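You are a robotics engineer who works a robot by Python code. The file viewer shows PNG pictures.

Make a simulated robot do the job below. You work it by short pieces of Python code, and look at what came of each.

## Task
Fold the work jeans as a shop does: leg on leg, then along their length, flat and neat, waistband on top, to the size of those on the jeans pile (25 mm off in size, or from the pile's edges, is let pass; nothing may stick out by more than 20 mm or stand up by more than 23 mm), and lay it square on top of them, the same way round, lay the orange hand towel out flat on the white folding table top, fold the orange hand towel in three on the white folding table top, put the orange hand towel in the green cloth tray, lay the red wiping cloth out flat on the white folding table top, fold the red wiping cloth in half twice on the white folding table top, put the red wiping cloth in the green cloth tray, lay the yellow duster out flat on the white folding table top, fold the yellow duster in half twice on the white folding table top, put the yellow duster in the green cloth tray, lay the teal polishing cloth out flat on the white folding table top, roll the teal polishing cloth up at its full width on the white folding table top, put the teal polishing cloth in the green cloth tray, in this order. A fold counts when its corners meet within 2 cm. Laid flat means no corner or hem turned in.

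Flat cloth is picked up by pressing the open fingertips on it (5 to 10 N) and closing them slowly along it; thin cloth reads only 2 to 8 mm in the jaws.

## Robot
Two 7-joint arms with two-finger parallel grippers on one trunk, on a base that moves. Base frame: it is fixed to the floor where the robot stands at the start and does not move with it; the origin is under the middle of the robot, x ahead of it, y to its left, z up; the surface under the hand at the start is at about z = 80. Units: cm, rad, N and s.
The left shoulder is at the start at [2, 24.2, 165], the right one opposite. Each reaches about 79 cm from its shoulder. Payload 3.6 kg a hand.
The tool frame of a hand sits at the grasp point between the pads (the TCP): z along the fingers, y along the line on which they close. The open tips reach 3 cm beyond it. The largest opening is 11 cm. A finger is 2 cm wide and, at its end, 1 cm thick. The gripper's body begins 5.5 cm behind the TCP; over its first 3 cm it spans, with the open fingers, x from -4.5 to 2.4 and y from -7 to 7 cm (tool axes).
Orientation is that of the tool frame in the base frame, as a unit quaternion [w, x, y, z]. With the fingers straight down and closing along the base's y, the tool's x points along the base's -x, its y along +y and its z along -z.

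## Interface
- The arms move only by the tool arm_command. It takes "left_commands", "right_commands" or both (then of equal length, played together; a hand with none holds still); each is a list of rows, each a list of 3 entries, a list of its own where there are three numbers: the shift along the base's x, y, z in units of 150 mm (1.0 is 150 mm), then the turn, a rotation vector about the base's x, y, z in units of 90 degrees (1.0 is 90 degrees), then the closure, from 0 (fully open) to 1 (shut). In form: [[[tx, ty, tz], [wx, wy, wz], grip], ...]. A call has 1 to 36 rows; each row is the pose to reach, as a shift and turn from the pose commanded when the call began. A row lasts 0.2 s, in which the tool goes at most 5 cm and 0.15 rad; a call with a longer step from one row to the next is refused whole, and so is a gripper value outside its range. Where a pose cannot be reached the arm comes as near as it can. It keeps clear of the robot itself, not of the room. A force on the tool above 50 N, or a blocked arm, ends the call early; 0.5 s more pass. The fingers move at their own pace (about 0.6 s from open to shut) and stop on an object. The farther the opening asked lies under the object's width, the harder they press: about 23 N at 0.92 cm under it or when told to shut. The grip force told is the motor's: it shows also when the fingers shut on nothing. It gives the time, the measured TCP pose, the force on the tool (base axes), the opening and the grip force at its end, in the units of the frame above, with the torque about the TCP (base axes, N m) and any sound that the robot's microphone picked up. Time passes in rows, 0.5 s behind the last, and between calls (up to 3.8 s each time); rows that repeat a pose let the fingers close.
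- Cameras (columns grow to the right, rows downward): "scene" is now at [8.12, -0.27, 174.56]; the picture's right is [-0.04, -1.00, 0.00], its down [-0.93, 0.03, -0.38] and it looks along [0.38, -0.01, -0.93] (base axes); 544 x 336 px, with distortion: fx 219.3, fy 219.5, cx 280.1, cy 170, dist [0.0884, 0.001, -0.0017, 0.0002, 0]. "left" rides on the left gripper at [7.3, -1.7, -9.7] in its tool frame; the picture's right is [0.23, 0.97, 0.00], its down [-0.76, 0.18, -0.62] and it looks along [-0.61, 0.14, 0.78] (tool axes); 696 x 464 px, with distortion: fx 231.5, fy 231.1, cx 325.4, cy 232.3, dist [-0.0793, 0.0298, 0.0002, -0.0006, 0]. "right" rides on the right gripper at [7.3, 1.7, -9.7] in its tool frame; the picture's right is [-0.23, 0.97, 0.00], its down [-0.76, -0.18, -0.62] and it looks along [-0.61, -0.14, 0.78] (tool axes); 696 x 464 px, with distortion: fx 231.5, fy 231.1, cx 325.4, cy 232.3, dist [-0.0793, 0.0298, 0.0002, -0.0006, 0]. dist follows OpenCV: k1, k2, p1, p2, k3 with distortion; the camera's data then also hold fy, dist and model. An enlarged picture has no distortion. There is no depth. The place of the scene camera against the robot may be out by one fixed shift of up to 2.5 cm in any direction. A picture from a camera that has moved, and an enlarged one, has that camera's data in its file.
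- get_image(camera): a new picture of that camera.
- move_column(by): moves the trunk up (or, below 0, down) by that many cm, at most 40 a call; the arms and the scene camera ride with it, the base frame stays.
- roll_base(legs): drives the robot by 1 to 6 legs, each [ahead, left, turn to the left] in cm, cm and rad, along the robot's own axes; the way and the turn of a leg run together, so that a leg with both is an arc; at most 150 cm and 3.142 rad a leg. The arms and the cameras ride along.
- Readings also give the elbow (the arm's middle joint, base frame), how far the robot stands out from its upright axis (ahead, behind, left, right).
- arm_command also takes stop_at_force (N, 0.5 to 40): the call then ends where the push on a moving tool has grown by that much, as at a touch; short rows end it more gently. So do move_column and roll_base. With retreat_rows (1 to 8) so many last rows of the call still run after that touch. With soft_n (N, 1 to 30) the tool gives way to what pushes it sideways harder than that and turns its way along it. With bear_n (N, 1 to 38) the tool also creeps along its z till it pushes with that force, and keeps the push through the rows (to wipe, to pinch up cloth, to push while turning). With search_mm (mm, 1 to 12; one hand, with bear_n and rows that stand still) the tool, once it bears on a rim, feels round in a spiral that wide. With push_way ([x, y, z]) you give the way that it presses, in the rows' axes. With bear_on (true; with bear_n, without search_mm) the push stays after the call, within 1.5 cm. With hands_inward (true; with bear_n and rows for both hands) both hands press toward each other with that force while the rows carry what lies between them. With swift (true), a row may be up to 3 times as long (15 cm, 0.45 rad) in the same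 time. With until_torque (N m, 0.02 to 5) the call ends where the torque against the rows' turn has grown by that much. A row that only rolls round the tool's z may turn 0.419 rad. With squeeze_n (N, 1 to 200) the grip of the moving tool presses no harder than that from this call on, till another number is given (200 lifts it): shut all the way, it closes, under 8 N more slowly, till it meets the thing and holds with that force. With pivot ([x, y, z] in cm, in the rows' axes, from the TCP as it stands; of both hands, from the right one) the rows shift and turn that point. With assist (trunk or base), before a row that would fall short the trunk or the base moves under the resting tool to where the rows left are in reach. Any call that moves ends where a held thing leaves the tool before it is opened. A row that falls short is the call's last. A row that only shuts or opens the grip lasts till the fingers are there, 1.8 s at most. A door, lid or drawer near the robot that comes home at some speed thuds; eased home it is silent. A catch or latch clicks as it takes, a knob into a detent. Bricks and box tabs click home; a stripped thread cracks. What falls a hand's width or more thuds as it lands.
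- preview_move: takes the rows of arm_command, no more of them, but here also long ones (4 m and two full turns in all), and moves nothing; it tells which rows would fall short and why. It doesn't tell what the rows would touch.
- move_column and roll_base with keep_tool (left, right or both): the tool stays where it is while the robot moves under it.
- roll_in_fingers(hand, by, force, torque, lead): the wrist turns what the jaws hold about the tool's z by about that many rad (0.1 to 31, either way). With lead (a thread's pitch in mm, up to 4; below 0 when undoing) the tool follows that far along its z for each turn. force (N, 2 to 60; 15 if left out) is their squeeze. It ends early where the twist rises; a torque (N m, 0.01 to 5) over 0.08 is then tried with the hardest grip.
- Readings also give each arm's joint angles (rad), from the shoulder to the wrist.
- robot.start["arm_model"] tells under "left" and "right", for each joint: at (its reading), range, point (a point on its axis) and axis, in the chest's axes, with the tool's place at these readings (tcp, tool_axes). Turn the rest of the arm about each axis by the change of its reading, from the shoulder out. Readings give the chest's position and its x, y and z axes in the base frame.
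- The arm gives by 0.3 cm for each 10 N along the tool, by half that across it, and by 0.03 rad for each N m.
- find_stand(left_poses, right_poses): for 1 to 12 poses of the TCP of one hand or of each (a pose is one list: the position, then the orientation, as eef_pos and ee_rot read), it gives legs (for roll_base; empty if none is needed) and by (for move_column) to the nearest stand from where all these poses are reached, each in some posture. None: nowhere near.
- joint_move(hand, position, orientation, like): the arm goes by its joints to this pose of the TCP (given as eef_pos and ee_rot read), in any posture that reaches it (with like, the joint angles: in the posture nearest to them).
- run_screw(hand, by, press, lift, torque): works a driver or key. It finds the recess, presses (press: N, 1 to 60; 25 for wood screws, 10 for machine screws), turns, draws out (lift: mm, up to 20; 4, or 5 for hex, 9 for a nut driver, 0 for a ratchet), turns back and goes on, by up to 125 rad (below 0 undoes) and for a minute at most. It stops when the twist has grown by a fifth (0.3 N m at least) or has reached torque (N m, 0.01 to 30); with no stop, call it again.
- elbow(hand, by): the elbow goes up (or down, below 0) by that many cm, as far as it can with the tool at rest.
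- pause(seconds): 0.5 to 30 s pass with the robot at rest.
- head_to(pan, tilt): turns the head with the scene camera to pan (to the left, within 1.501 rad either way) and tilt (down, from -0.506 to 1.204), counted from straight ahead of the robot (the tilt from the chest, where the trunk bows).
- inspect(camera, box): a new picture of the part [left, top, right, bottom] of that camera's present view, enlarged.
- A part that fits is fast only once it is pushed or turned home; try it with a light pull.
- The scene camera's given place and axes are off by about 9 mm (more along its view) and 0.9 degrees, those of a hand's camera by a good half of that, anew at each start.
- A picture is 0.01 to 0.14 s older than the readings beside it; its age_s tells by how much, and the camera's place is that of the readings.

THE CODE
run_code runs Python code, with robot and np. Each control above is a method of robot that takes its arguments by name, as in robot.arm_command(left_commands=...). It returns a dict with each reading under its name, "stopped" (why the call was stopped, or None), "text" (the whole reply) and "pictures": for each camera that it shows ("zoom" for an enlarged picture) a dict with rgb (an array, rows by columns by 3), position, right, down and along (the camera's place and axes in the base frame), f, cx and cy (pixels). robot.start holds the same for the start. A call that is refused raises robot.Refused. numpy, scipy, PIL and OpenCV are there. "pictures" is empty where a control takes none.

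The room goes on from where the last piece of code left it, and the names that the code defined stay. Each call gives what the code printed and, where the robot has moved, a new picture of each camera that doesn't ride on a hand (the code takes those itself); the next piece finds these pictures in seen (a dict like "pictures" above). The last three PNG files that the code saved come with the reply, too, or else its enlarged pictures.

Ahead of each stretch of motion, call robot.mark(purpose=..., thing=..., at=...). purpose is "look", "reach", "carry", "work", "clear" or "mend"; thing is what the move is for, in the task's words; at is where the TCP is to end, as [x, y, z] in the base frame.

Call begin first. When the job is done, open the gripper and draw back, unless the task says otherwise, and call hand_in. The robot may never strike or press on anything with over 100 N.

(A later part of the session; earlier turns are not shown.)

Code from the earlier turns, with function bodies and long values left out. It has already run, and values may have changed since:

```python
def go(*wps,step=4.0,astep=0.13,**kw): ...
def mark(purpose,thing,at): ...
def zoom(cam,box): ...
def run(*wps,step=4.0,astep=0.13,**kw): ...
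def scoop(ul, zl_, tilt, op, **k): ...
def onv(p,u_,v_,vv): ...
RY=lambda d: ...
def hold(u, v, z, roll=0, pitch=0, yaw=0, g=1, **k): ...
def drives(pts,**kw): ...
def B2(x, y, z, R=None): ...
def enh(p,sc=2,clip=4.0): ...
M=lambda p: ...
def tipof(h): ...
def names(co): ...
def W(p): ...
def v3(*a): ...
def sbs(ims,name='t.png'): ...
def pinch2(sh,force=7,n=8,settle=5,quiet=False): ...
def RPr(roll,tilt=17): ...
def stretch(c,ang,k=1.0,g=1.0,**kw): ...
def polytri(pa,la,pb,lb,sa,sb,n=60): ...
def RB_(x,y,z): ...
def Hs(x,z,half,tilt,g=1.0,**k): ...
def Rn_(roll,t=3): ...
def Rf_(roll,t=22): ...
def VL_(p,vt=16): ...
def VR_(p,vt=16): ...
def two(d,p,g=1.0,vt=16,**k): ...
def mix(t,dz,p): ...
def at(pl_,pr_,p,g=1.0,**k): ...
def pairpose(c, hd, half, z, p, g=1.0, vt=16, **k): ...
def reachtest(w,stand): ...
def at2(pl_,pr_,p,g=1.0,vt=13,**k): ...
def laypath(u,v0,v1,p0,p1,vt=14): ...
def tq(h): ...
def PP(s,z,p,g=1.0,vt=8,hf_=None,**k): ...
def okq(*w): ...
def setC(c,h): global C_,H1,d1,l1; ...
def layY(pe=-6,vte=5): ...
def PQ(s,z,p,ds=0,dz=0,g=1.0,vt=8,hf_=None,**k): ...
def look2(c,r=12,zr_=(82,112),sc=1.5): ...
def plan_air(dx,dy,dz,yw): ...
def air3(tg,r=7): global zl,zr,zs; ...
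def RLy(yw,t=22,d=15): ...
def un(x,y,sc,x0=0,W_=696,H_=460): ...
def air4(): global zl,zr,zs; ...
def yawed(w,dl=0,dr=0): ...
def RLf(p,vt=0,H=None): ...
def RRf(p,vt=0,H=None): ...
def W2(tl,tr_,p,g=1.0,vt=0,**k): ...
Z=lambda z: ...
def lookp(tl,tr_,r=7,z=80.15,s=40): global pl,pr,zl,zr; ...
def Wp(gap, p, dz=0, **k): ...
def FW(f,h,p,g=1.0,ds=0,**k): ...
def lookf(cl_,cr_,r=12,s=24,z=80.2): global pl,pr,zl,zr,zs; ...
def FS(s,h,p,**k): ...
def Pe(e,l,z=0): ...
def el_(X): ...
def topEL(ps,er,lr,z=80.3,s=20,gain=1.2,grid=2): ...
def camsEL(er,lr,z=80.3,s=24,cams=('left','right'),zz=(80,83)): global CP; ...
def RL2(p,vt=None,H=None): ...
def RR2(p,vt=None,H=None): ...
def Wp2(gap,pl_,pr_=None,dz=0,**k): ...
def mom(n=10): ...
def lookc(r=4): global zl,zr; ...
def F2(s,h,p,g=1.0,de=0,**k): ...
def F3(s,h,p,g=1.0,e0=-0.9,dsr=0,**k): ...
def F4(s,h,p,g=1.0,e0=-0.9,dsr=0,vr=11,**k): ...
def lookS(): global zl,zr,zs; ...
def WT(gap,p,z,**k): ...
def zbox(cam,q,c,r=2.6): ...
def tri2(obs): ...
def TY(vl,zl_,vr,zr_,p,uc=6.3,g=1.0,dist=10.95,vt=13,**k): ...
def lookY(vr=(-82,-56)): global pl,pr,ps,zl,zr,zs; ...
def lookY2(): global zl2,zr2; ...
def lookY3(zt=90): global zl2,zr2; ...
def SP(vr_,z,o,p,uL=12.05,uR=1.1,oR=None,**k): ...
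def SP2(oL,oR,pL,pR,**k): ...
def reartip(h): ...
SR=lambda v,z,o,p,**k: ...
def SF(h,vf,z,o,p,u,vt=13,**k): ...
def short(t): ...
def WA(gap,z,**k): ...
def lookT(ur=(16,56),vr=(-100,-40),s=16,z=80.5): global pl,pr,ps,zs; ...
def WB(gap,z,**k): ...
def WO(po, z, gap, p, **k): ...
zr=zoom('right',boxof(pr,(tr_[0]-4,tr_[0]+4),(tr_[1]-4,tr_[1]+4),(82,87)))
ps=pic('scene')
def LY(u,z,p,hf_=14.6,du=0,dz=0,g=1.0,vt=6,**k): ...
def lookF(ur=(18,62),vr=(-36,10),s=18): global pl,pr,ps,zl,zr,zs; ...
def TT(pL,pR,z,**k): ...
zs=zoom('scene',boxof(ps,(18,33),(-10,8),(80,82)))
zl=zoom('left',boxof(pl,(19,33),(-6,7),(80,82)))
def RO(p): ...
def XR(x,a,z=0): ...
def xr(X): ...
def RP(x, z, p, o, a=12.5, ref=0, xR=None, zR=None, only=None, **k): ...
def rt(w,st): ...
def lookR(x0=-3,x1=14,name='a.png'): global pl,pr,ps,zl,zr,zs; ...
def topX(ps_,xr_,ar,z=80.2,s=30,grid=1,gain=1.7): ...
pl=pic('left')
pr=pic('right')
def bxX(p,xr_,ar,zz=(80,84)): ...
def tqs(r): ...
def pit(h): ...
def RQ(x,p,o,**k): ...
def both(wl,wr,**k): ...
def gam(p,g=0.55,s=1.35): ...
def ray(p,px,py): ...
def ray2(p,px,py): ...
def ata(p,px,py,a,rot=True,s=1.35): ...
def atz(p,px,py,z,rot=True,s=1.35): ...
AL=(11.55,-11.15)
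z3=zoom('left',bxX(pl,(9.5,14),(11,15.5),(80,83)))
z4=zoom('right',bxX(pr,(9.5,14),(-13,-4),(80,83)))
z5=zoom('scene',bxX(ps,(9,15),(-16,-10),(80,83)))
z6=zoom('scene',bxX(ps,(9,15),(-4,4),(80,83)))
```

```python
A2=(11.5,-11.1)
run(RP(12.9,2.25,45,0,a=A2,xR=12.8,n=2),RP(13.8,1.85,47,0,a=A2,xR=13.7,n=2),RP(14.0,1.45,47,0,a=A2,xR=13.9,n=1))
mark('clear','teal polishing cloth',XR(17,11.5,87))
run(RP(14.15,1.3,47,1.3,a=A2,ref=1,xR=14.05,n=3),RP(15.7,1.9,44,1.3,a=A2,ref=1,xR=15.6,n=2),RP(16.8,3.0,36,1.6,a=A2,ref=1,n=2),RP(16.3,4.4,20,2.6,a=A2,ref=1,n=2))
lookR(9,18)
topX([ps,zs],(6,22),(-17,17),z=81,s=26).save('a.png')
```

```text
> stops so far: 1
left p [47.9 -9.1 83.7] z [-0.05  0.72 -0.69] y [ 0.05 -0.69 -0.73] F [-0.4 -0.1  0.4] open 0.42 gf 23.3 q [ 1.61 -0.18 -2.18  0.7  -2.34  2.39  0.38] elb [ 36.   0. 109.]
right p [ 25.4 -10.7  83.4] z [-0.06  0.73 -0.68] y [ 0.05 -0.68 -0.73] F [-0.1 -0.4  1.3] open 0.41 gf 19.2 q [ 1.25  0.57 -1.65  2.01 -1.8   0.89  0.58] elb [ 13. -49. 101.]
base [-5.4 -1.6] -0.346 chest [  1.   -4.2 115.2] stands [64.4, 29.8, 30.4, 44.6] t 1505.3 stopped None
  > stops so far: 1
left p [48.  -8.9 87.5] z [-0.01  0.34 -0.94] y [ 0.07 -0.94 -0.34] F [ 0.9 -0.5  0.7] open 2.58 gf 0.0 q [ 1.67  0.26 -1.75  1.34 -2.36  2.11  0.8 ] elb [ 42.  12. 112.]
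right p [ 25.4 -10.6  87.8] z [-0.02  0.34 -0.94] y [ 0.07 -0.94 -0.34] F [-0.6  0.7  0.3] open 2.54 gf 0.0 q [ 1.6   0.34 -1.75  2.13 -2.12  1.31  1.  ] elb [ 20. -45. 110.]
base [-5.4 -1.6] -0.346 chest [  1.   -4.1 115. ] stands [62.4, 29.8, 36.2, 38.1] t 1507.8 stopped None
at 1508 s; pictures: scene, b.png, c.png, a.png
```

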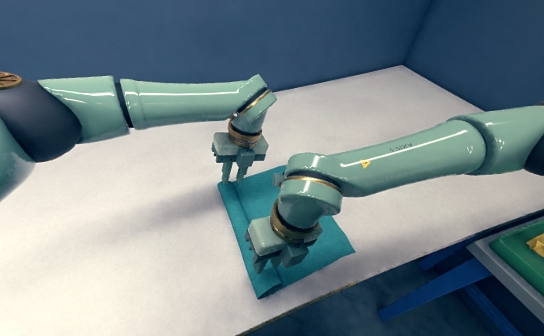

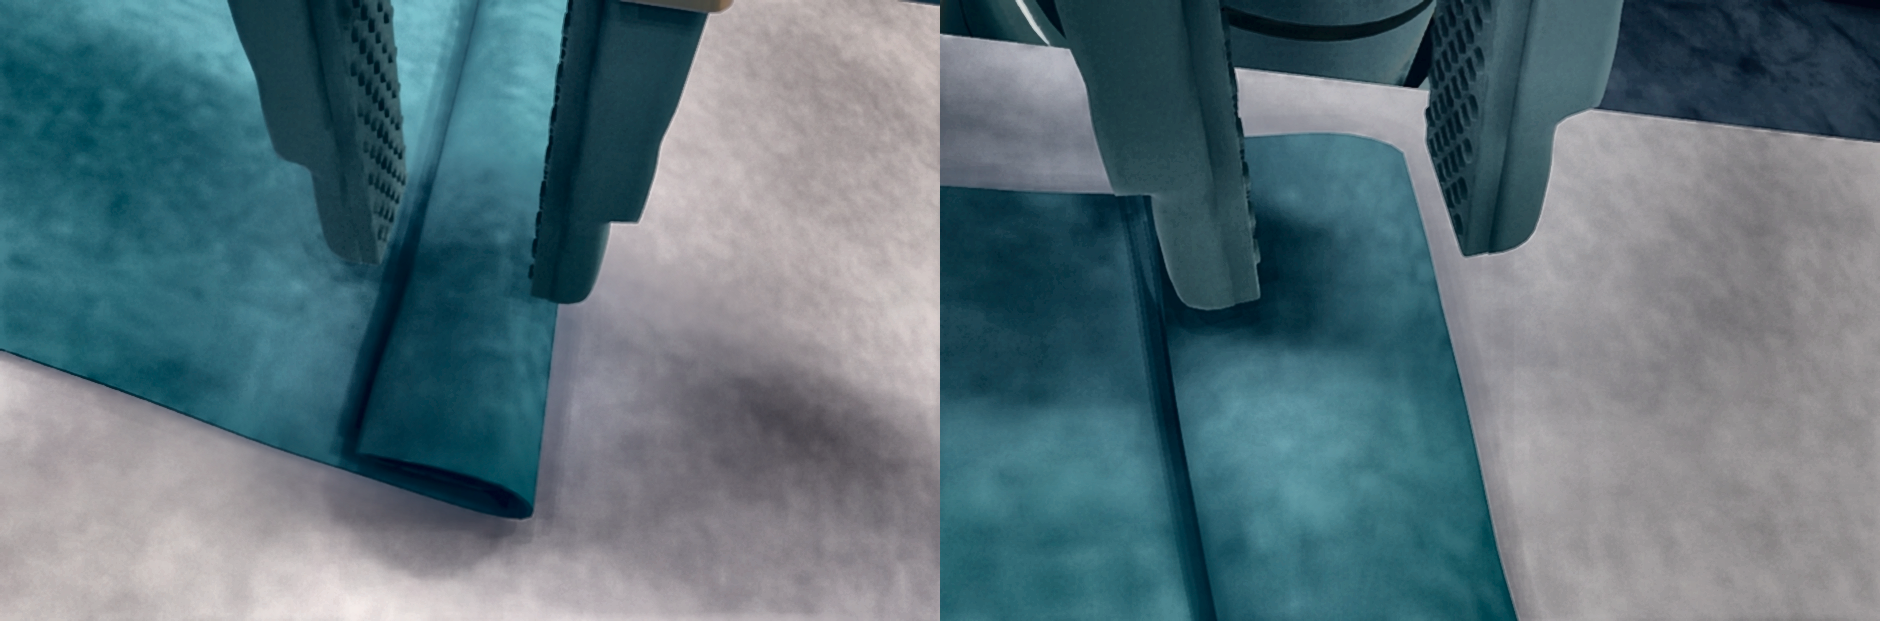

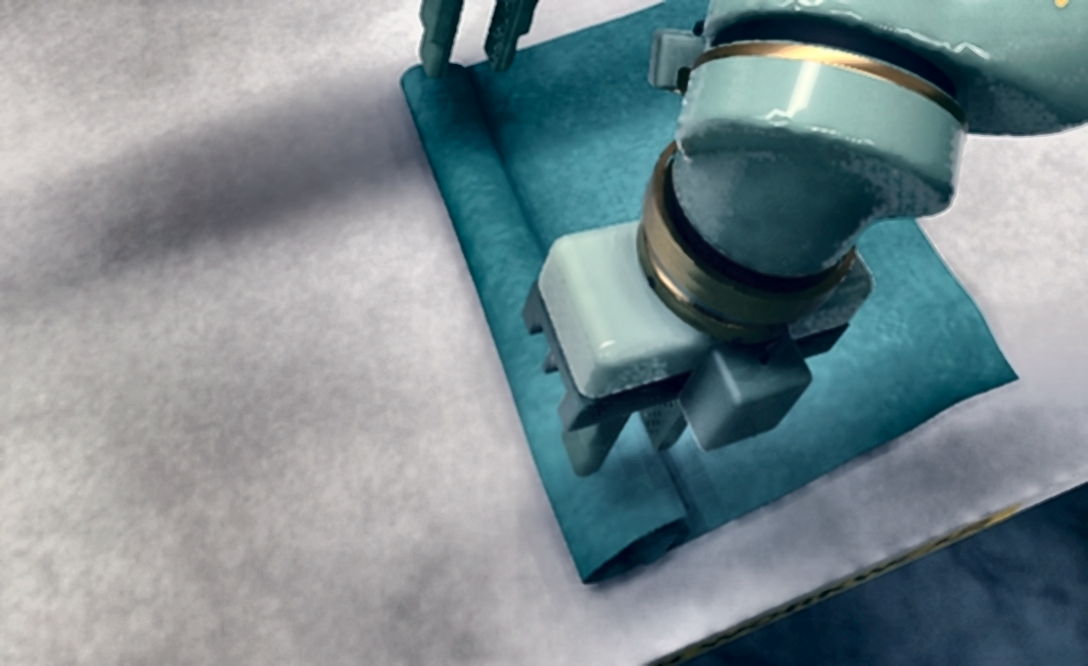

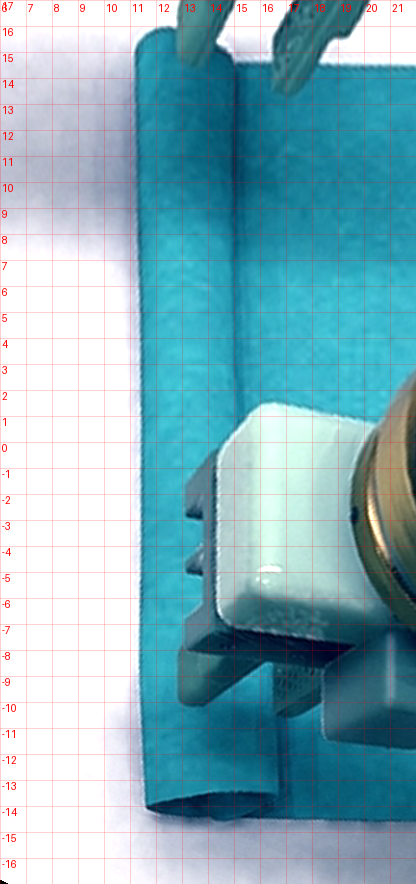

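```python
def ends(x0,x1):
    global z3,z4,z5
    z3=zoom('left',bxX(pl,(x0,x1),(12,15.5),(80,83))); z5=zoom('scene',bxX(ps,(x0,x1),(-16,-11),(80,83)))
    sbs([enh(z3,1.35,5).rotate(180),enh(z5,1.75,4)],'b.png')
    sbs([topX([pl,zl],(x0-2,x1+2),(5,17),z=80.6,s=50),topX([pr,zr],(x0-2,x1+2),(-17,-5),z=80.6,s=50)],'c.png')
    print(xr(pl['position']),xr(pr['position']),xr(ps['position']))
ends(10.5,17)
```

```text
[18.06 18.79 17.03] [21.3  -3.15 17.02] [ 11.28 -24.32  48.15]
at 1508 s; pictures: b.png, c.png
```

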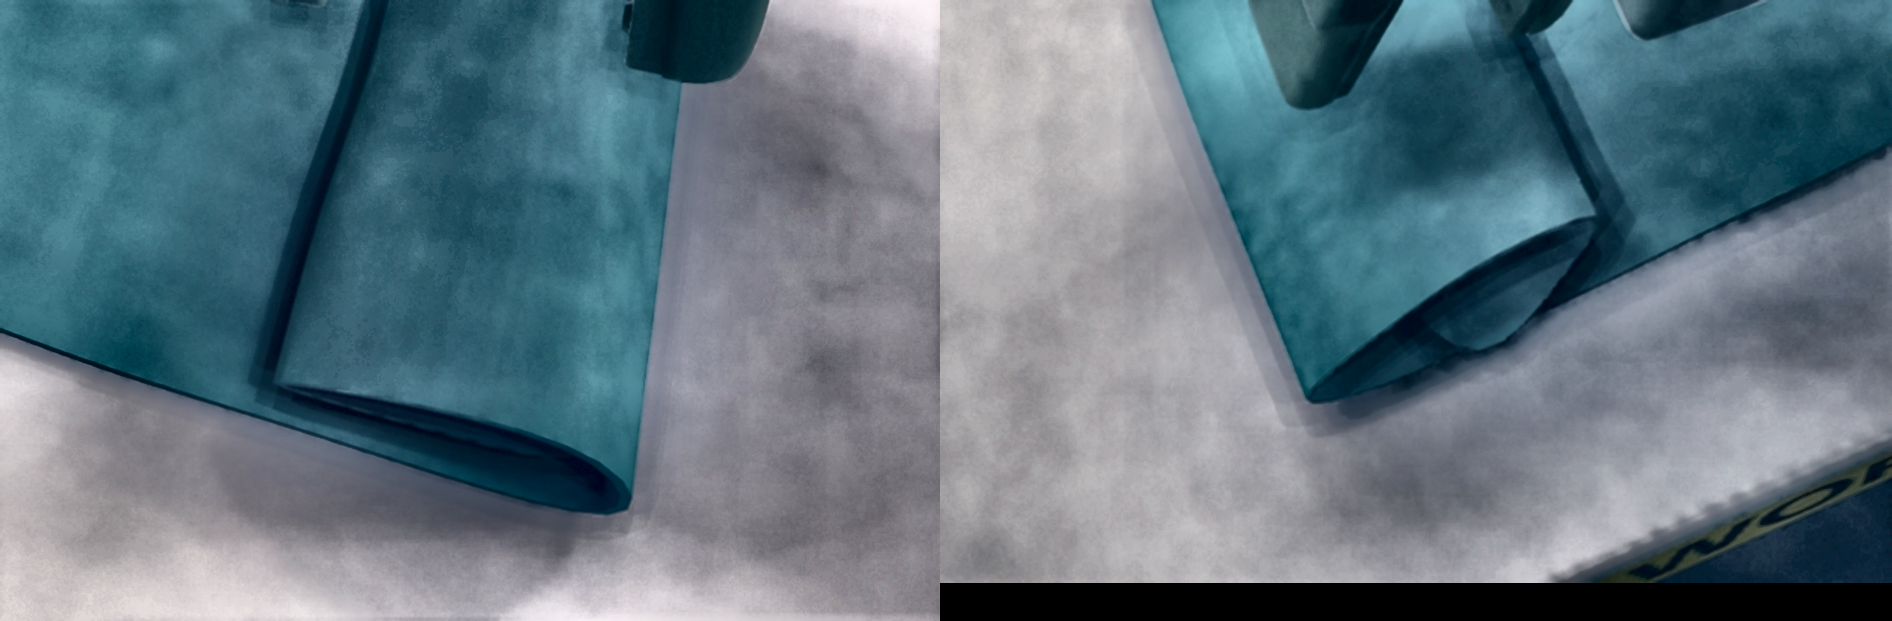

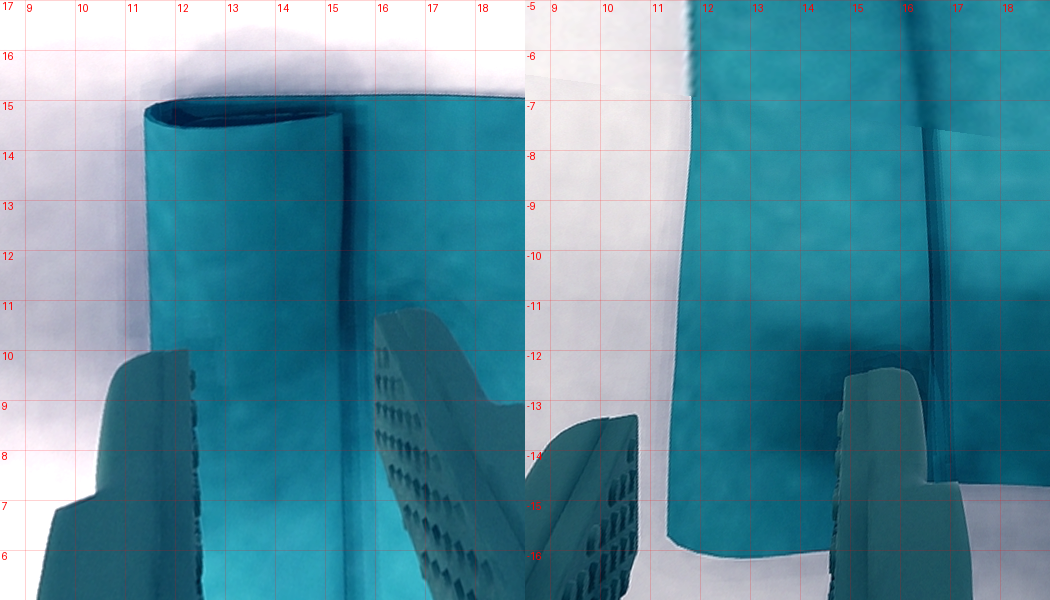

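```python
mark('work','teal polishing cloth',XR(17.6,-11.5,83.3))
AL=(11.5,-11.5)
run(both(RP(14.6,4.0,10,2.6,a=AL,ref=1),RP(18.5,2.6,9,0.6,a=AL,ref=1),n=2),both(RP(13.4,3.3,4,2.6,a=AL,ref=1),RP(18.65,0.45,5,0.5,a=AL,ref=1),n=2))
r=go(RP(18.65,0.45,5,0.5,a=AL,ref=1,only='right',n=3),RP(18.65,0.45,4,2.5,a=AL,ref=1,only='right',n=5),bear_n=3,push_way=[0,0,-1])
print(xr(tipof('right')))
lookR(9,19)
sbs([topX([pl,zl],(9,19),(5,17),z=80.6,s=50),topX([pr,zr],(9,19),(-17,-5),z=80.6,s=50)],'c.png')
```

```text
> stops so far: 1
left p [47.5 -5.2 86.4] z [-0.01  0.07 -1.  ] y [ 0.07 -0.99 -0.07] F [-0.9  0.2  0.5] open 2.58 gf 0.1 q [ 1.53  0.56 -1.57  1.66 -2.37  1.88  0.94] elb [ 42.  22. 109.]
right p [ 25.3 -13.2  83.3] z [-0.    0.09 -1.  ] y [ 0.07 -0.99 -0.09] F [ 0.   0.3 -0.3] open 0.65 gf 0.1 q [ 1.65  0.24 -1.91  2.08 -2.25  1.44  1.06] elb [ 22. -42. 111.]
base [-5.4 -1.6] -0.346 chest [  0.9  -4.2 115.1] stands [59.5, 29.8, 44.4, 35.6] t 1509.1 stopped None
  > stops so far: 1
left p [47.4 -5.2 86.4] z [-0.01  0.07 -1.  ] y [ 0.07 -0.99 -0.07] F [-0.5 -0.4 -0.4] open 2.58 gf 0.1 q [ 1.53  0.55 -1.57  1.65 -2.37  1.88  0.93] elb [ 42.  22. 109.]
right p [ 25.  -12.   83.4] z [-0.01  0.07 -1.  ] y [ 0.07 -1.   -0.07] F [0.6 0.2 1.3] open 2.46 gf 0.1 q [ 1.65  0.18 -1.91  2.05 -2.24  1.46  1.07] elb [ 23. -41. 111.]
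base [-5.4 -1.6] -0.346 chest [  0.9  -4.1 115.1] stands [59.6, 29.8, 44.4, 34.1] t 1511.1 stopped None
[ 17.28 -11.59   0.37]
at 1511 s; pictures: scene, b.png, c.png
```

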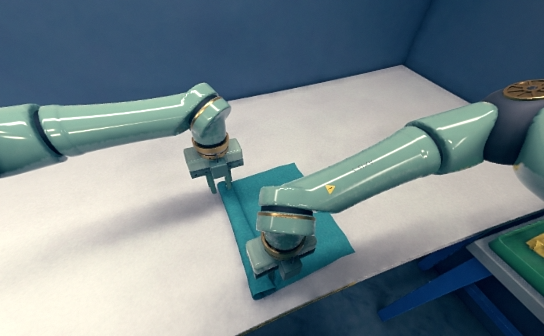

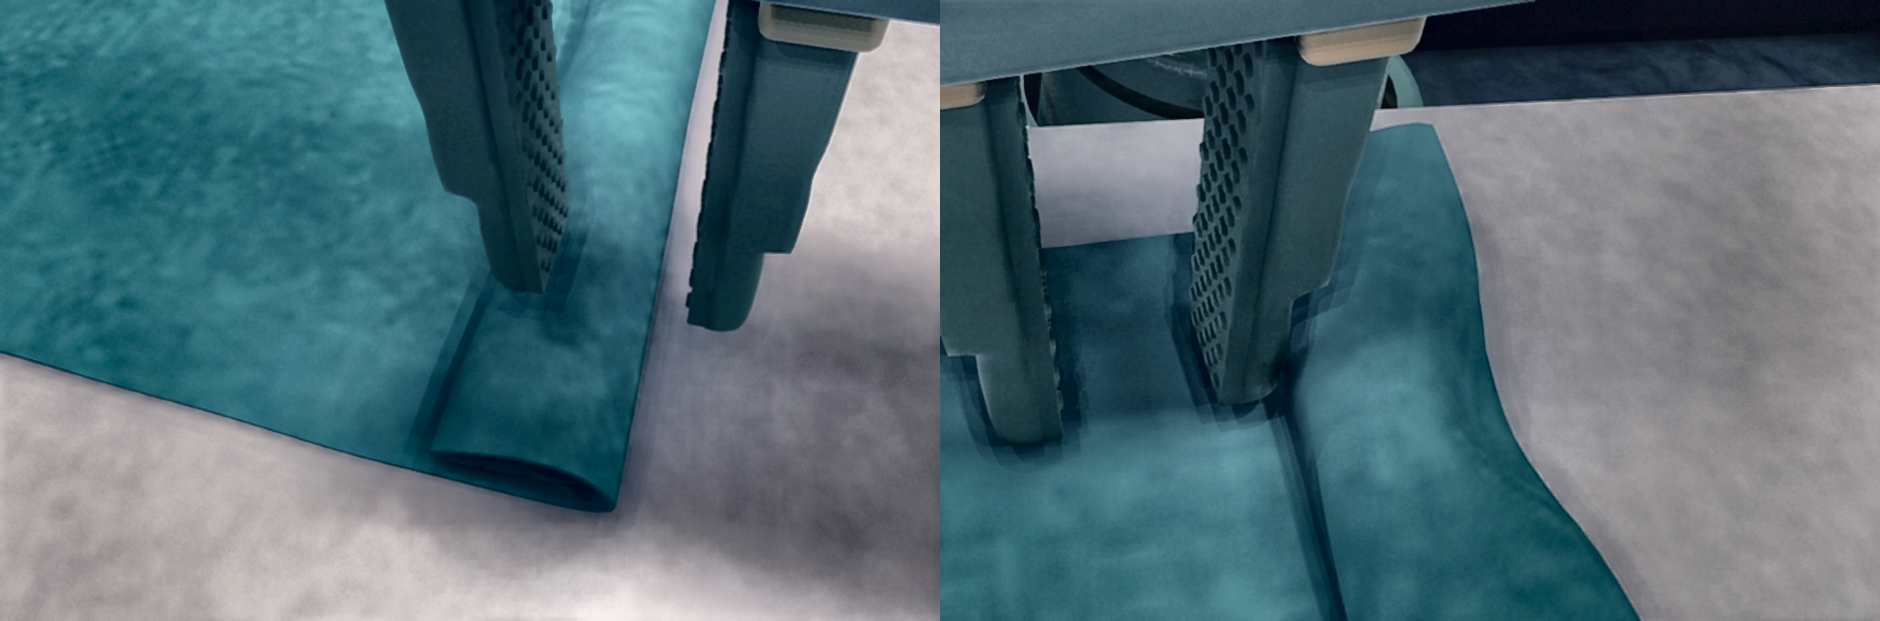

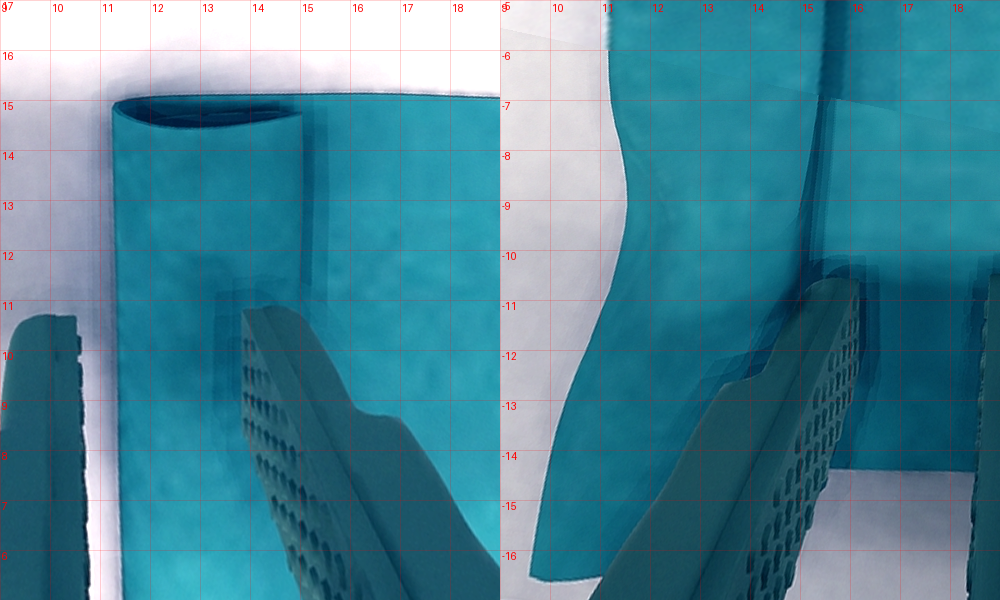

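```python
mark('reach','teal polishing cloth',XR(12,-11,86.3))
run(RP(19.0,1.6,4,2.5,a=AL,ref=1,only='right',n=1),RP(18.3,3.6,4,2.6,a=AL,ref=1,only='right',n=2),RP(13.4,3.6,4,2.9,a=(11.5,-11),ref=1,only='right',n=3))
lookR(9,18)
ends(10,16.5)
topX([ps,zs],(6,22),(-17,17),z=81,s=26).save('a.png')
```

```text
> stops so far: 1
left p [47.5 -5.2 86.4] z [-0.01  0.07 -1.  ] y [ 0.07 -0.99 -0.07] F [ 0.5 -0.4 -0.2] open 2.58 gf 0.2 q [ 1.53  0.55 -1.57  1.65 -2.37  1.88  0.93] elb [ 42.  22. 109.]
right p [25.2 -6.8 86.5] z [-0.    0.08 -1.  ] y [ 0.07 -0.99 -0.08] F [ 0.  -0.2  0.5] open 2.84 gf 0.0 q [ 1.68  0.03 -1.83  2.   -2.2   1.54  1.12] elb [ 24. -36. 112.]
base [-5.4 -1.6] -0.346 chest [  0.9  -4.2 115.1] stands [59.6, 29.8, 44.4, 30.2] t 1512.9 stopped None
[11.47 18.73 15.96] [14.71 -3.04 16.87] [ 11.29 -24.35  48.16]
at 1513 s; pictures: scene, b.png, c.png, a.png
```

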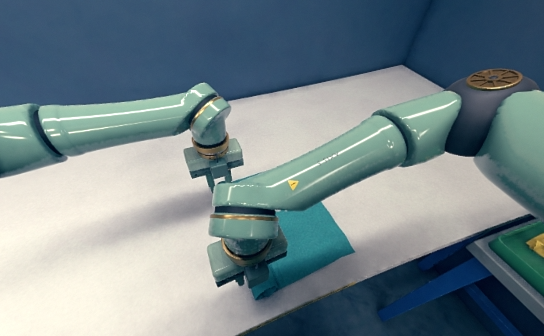

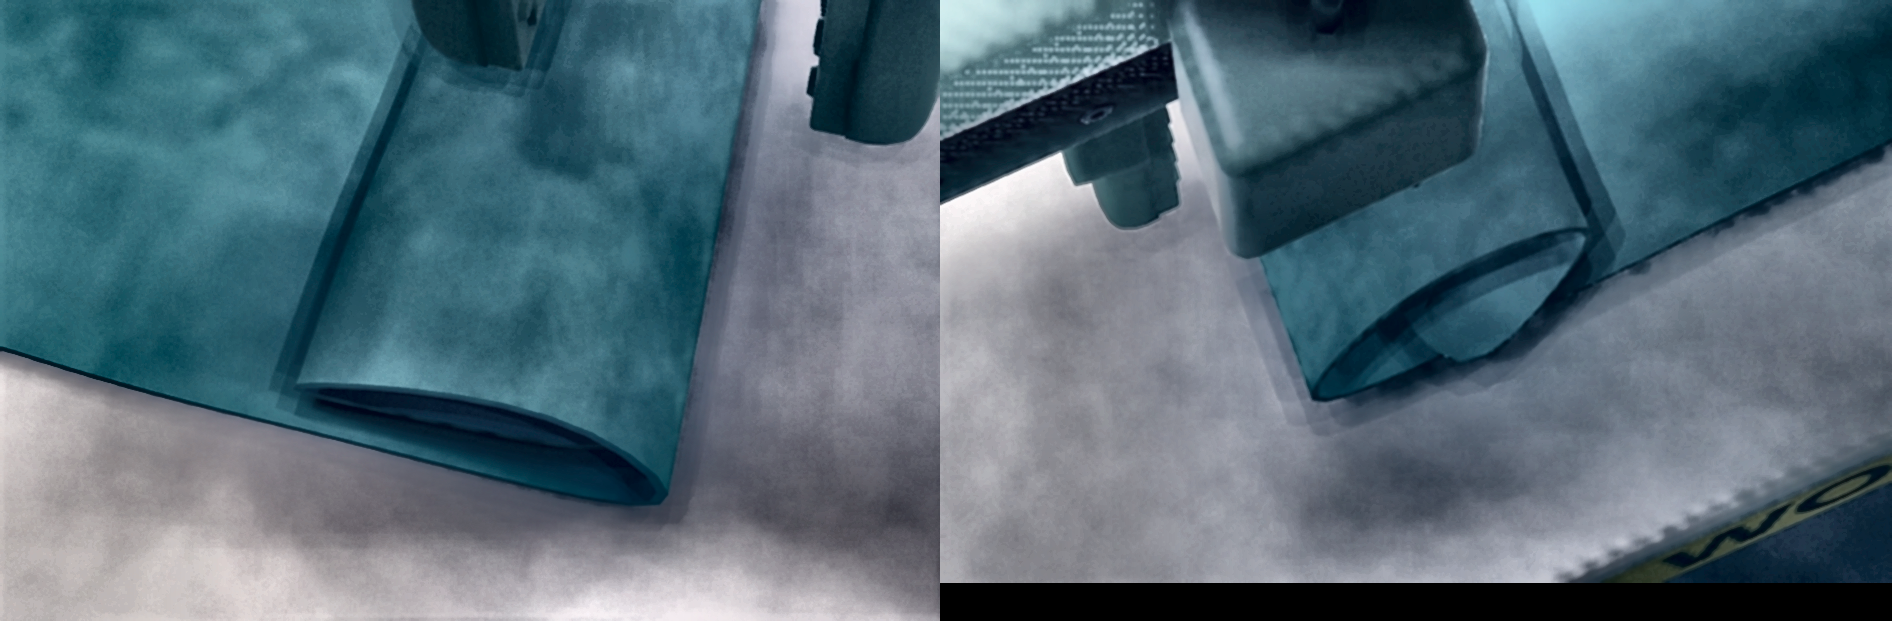

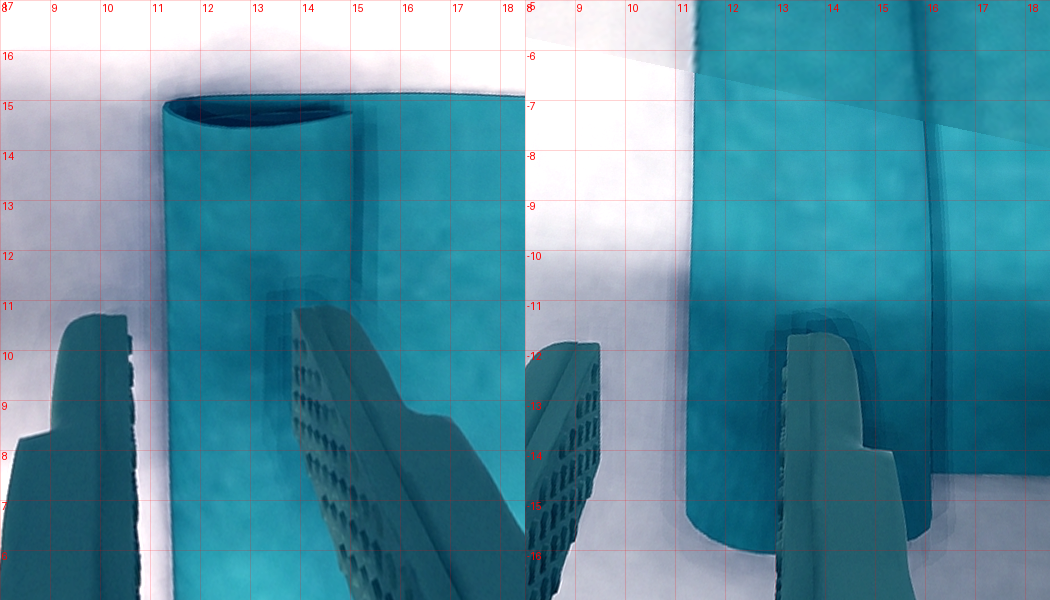

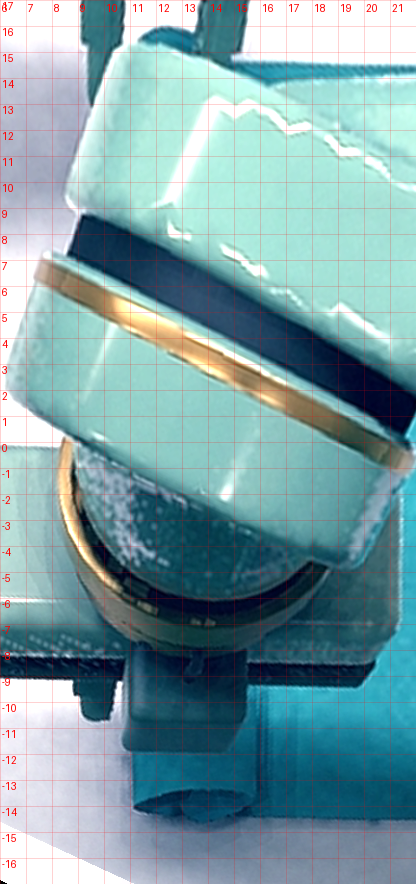

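```python
mark('work','teal polishing cloth',XR(13,11.5,84))
AL=(11.5,-11.0)
def scoop(xl,xr_,zt,zp,o=2.35,pm=-11,a=AL):
    # xl,xr_: grip plane; zt: top of the roll; zp: pressed height
    d=xr_-xl
    def Q(x,z,p,o_,**k): return RP(x,z,p,o_,a=a,xR=x+d,**k)
    return [Q(xl-0.35,zt+0.2,-2,o+0.1,ref=1,n=2),Q(xl+0.1,(zt+zp)/2,-6,o+0.15,ref=1,n=2),Q(xl+0.35,zp,pm,o,ref=1,n=2),Q(xl+0.35,zp,pm-1,o-0.35,ref=1,n=2),Q(xl+0.35,zp+0.08,3,o-0.95,ref=1,n=3),Q(xl+0.1,zp+0.05,4,0,n=4),Q(xl+0.1,zp+0.05,4,0,n=1)]
wp=scoop(12.95,13.0,2.4,1.0)
run(*wp)
print(xr(tipof('left')),xr(tipof('right')))
lookR(9,17)
```

```text
> stops so far: 1
left p [47.8 -6.1 84.3] z [-0.01  0.07 -1.  ] y [ 0.07 -0.99 -0.07] F [0.2 0.8 3.2] open 0.26 gf 12.7 q [ 1.49  0.52 -1.57  1.59 -2.38  1.83  0.94] elb [ 42.  20. 107.]
right p [25.3 -7.9 84.1] z [-0.01  0.07 -1.  ] y [ 0.07 -1.   -0.07] F [ 0.3 -1.2  0.4] open 0.03 gf 18.2 q [ 1.65  0.05 -1.88  1.98 -2.22  1.49  1.12] elb [ 24. -37. 111.]
base [-5.4 -1.6] -0.346 chest [  0.9  -4.1 115.1] stands [60.1, 29.8, 43.4, 30.4] t 1516.6 stopped None
[13.01 11.52  1.32] [ 13.19 -11.03   1.09]
at 1517 s; pictures: scene, b.png, c.png
```

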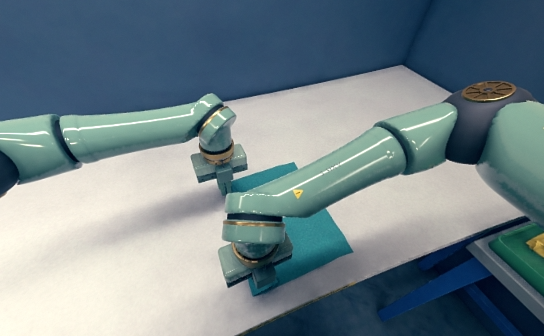

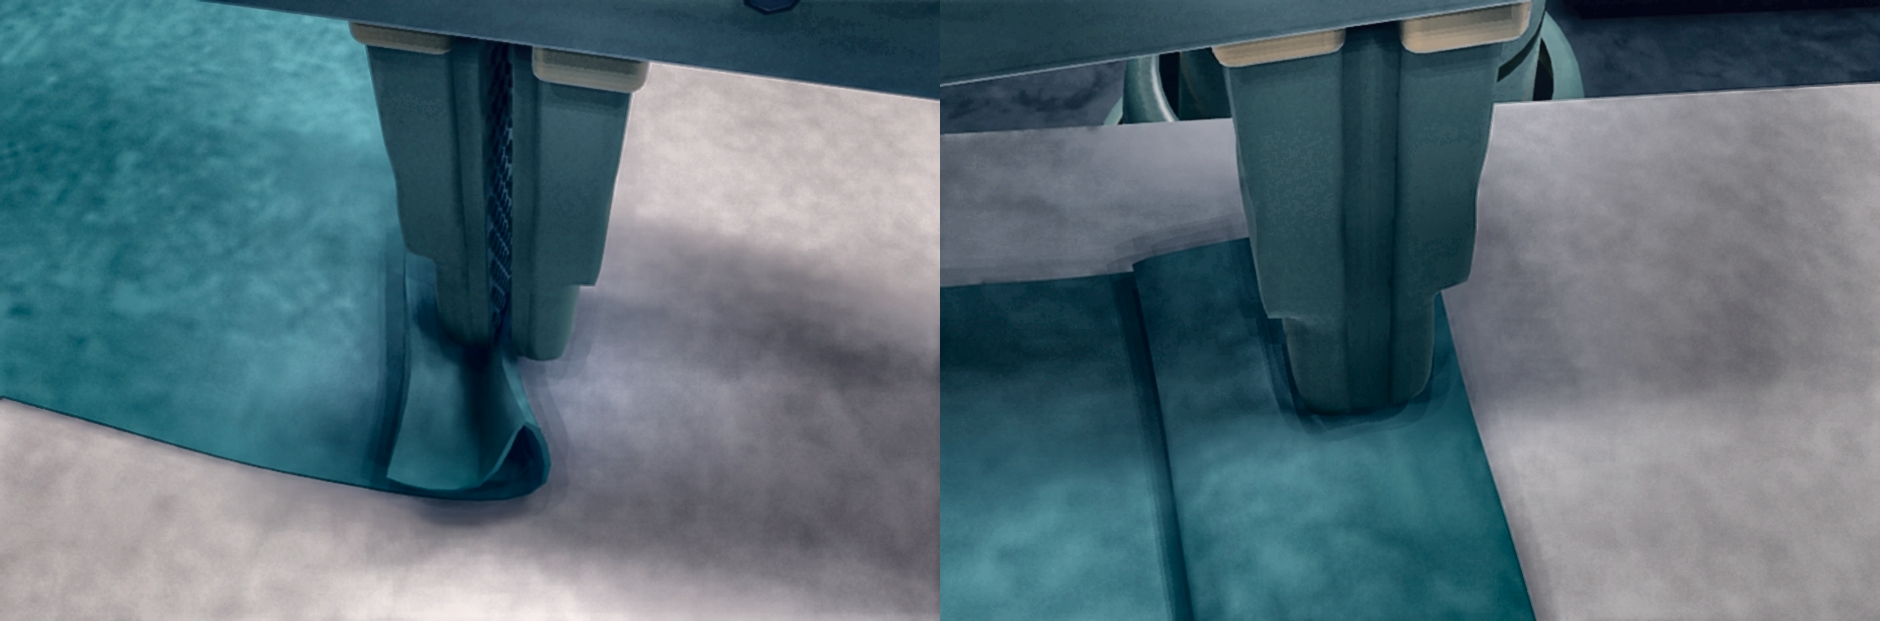

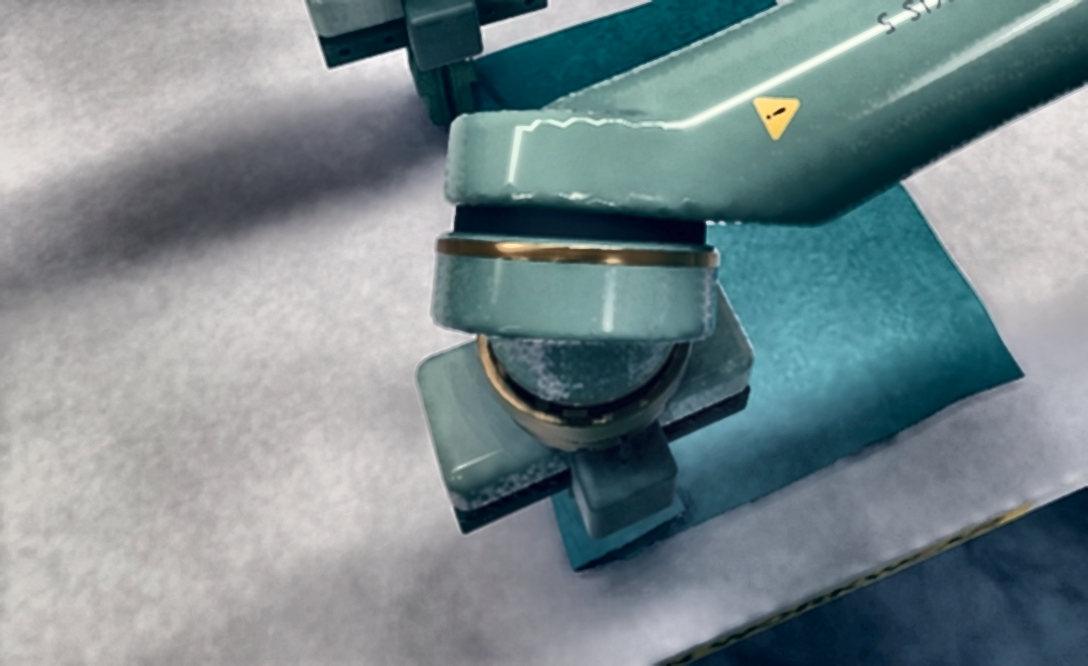

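```python
z3=zoom('left',bxX(pl,(10.5,16.5),(12,15.5),(80,83)))
sbs([enh(z3,1.35,5).rotate(180),enh(zoom('right',bxX(pr,(10.5,17),(-15,-7),(80,82))),1.35,5).rotate(180)],'b.png')
sbs([topX([pl,zl],(9,19),(5,17),z=80.6,s=50),topX([pr,zr],(9,19),(-17,-5),z=80.6,s=50)],'c.png')
print(xr(pl['position']),xr(pr['position']))
```

```text
[12.36 19.02 13.68] [15.84 -2.92 14.29]
at 1517 s; pictures: b.png, c.png
```

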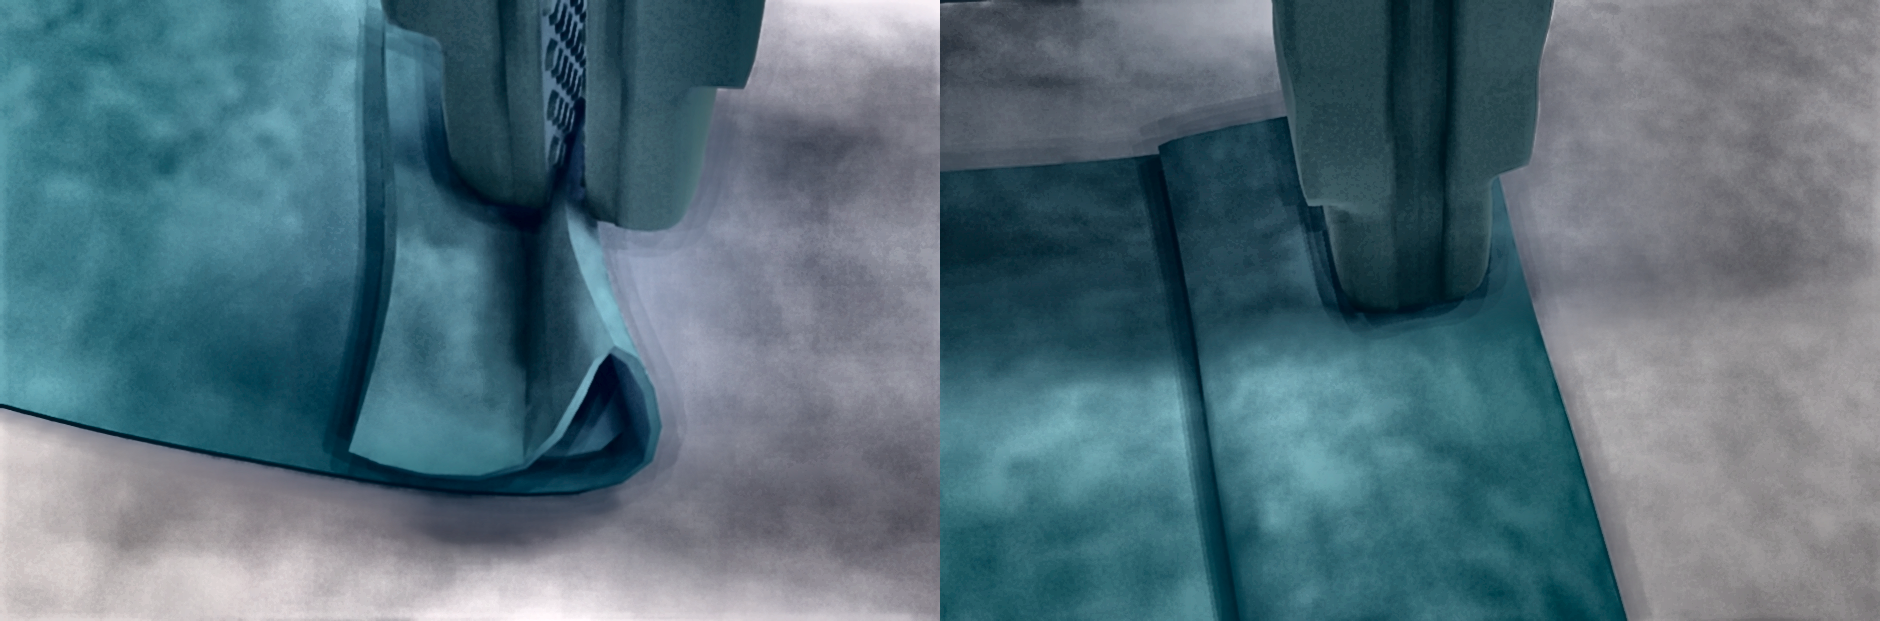

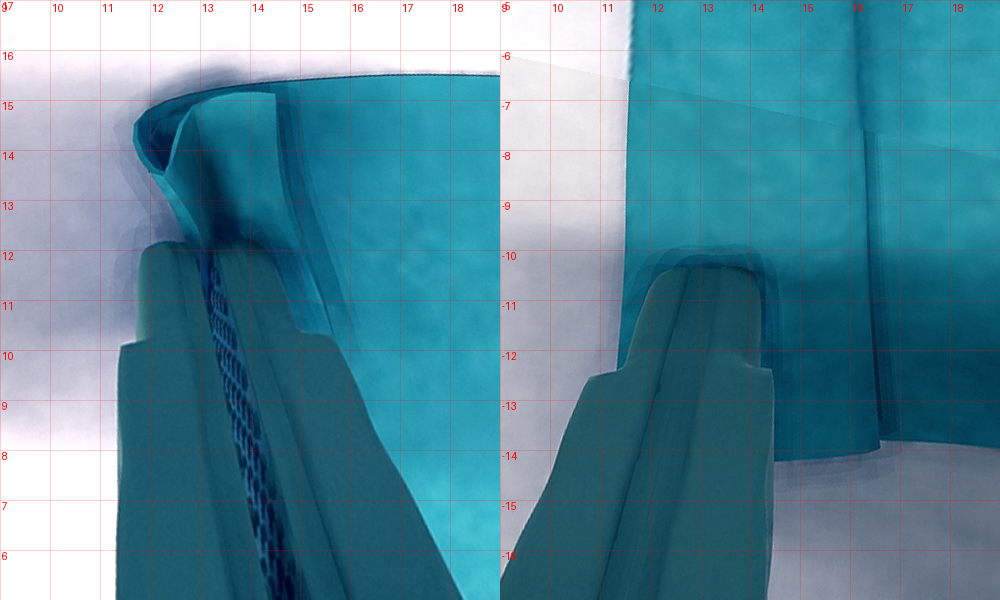

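```python
mark('mend','teal polishing cloth',XR(12.2,-10.6,83.5))
AR=(11.5,-10.6)
run(RP(13.2,1.7,0,1.2,a=AR,ref=1,only='right',n=1),RP(13.0,1.6,-5,2.3,a=AR,ref=1,only='right',n=2),RP(13.4,0.9,-8,2.4,a=AR,ref=1,only='right',n=2))
r=go(RP(13.5,0.88,-8,2.4,a=AR,ref=1,only='right',n=5),bear_n=2.5,push_way=[0,0,-1])
print(xr(tipof('right')),pit('right'),tq('right'))
lookR(9,17)
sbs([topX([pl,zl],(9,19),(5,17),z=80.6,s=50),topX([pr,zr],(9,19),(-17,-5),z=80.4,s=50)],'c.png')
```

```text
> stops so far: 1
left p [47.8 -6.1 84.3] z [-0.01  0.07 -1.  ] y [ 0.07 -0.99 -0.07] F [-0.1  0.4  1.4] open 0.26 gf 12.8 q [ 1.49  0.52 -1.57  1.59 -2.38  1.83  0.93] elb [ 42.  20. 107.]
right p [25.8 -6.1 83.8] z [ 0.01 -0.14 -0.99] y [ 0.08 -0.99  0.14] F [ 0.3 -0.6  0.9] open 2.3 gf 0.1 q [ 1.71 -0.16 -1.94  1.84 -2.2   1.64  1.11] elb [ 26. -31. 112.]
base [-5.4 -1.6] -0.346 chest [  0.9  -4.1 115.1] stands [60.2, 29.8, 43.4, 30.3] t 1517.8 stopped None
  > stops so far: 1
left p [47.8 -6.1 84.3] z [-0.01  0.07 -1.  ] y [ 0.07 -0.99 -0.07] F [-0.1  0.9  2.4] open 0.26 gf 12.7 q [ 1.49  0.52 -1.57  1.59 -2.38  1.83  0.93] elb [ 41.  21. 108.]
right p [25.5 -6.5 83.4] z [ 0.01 -0.14 -0.99] y [ 0.07 -0.99  0.14] F [0.4 0.6 1.9] open 2.3 gf 0.1 q [ 1.7  -0.15 -1.95  1.85 -2.21  1.63  1.12] elb [ 25. -31. 112.]
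base [-5.4 -1.6] -0.346 chest [  0.9  -4.1 115.1] stands [60.1, 29.8, 43.4, 30.3] t 1519.1 stopped None
[ 12.46 -10.68   0.39] -7.87 [-0.0271887 -0.0431367  0.03     ]
at 1519 s; pictures: scene, b.png, c.png
```

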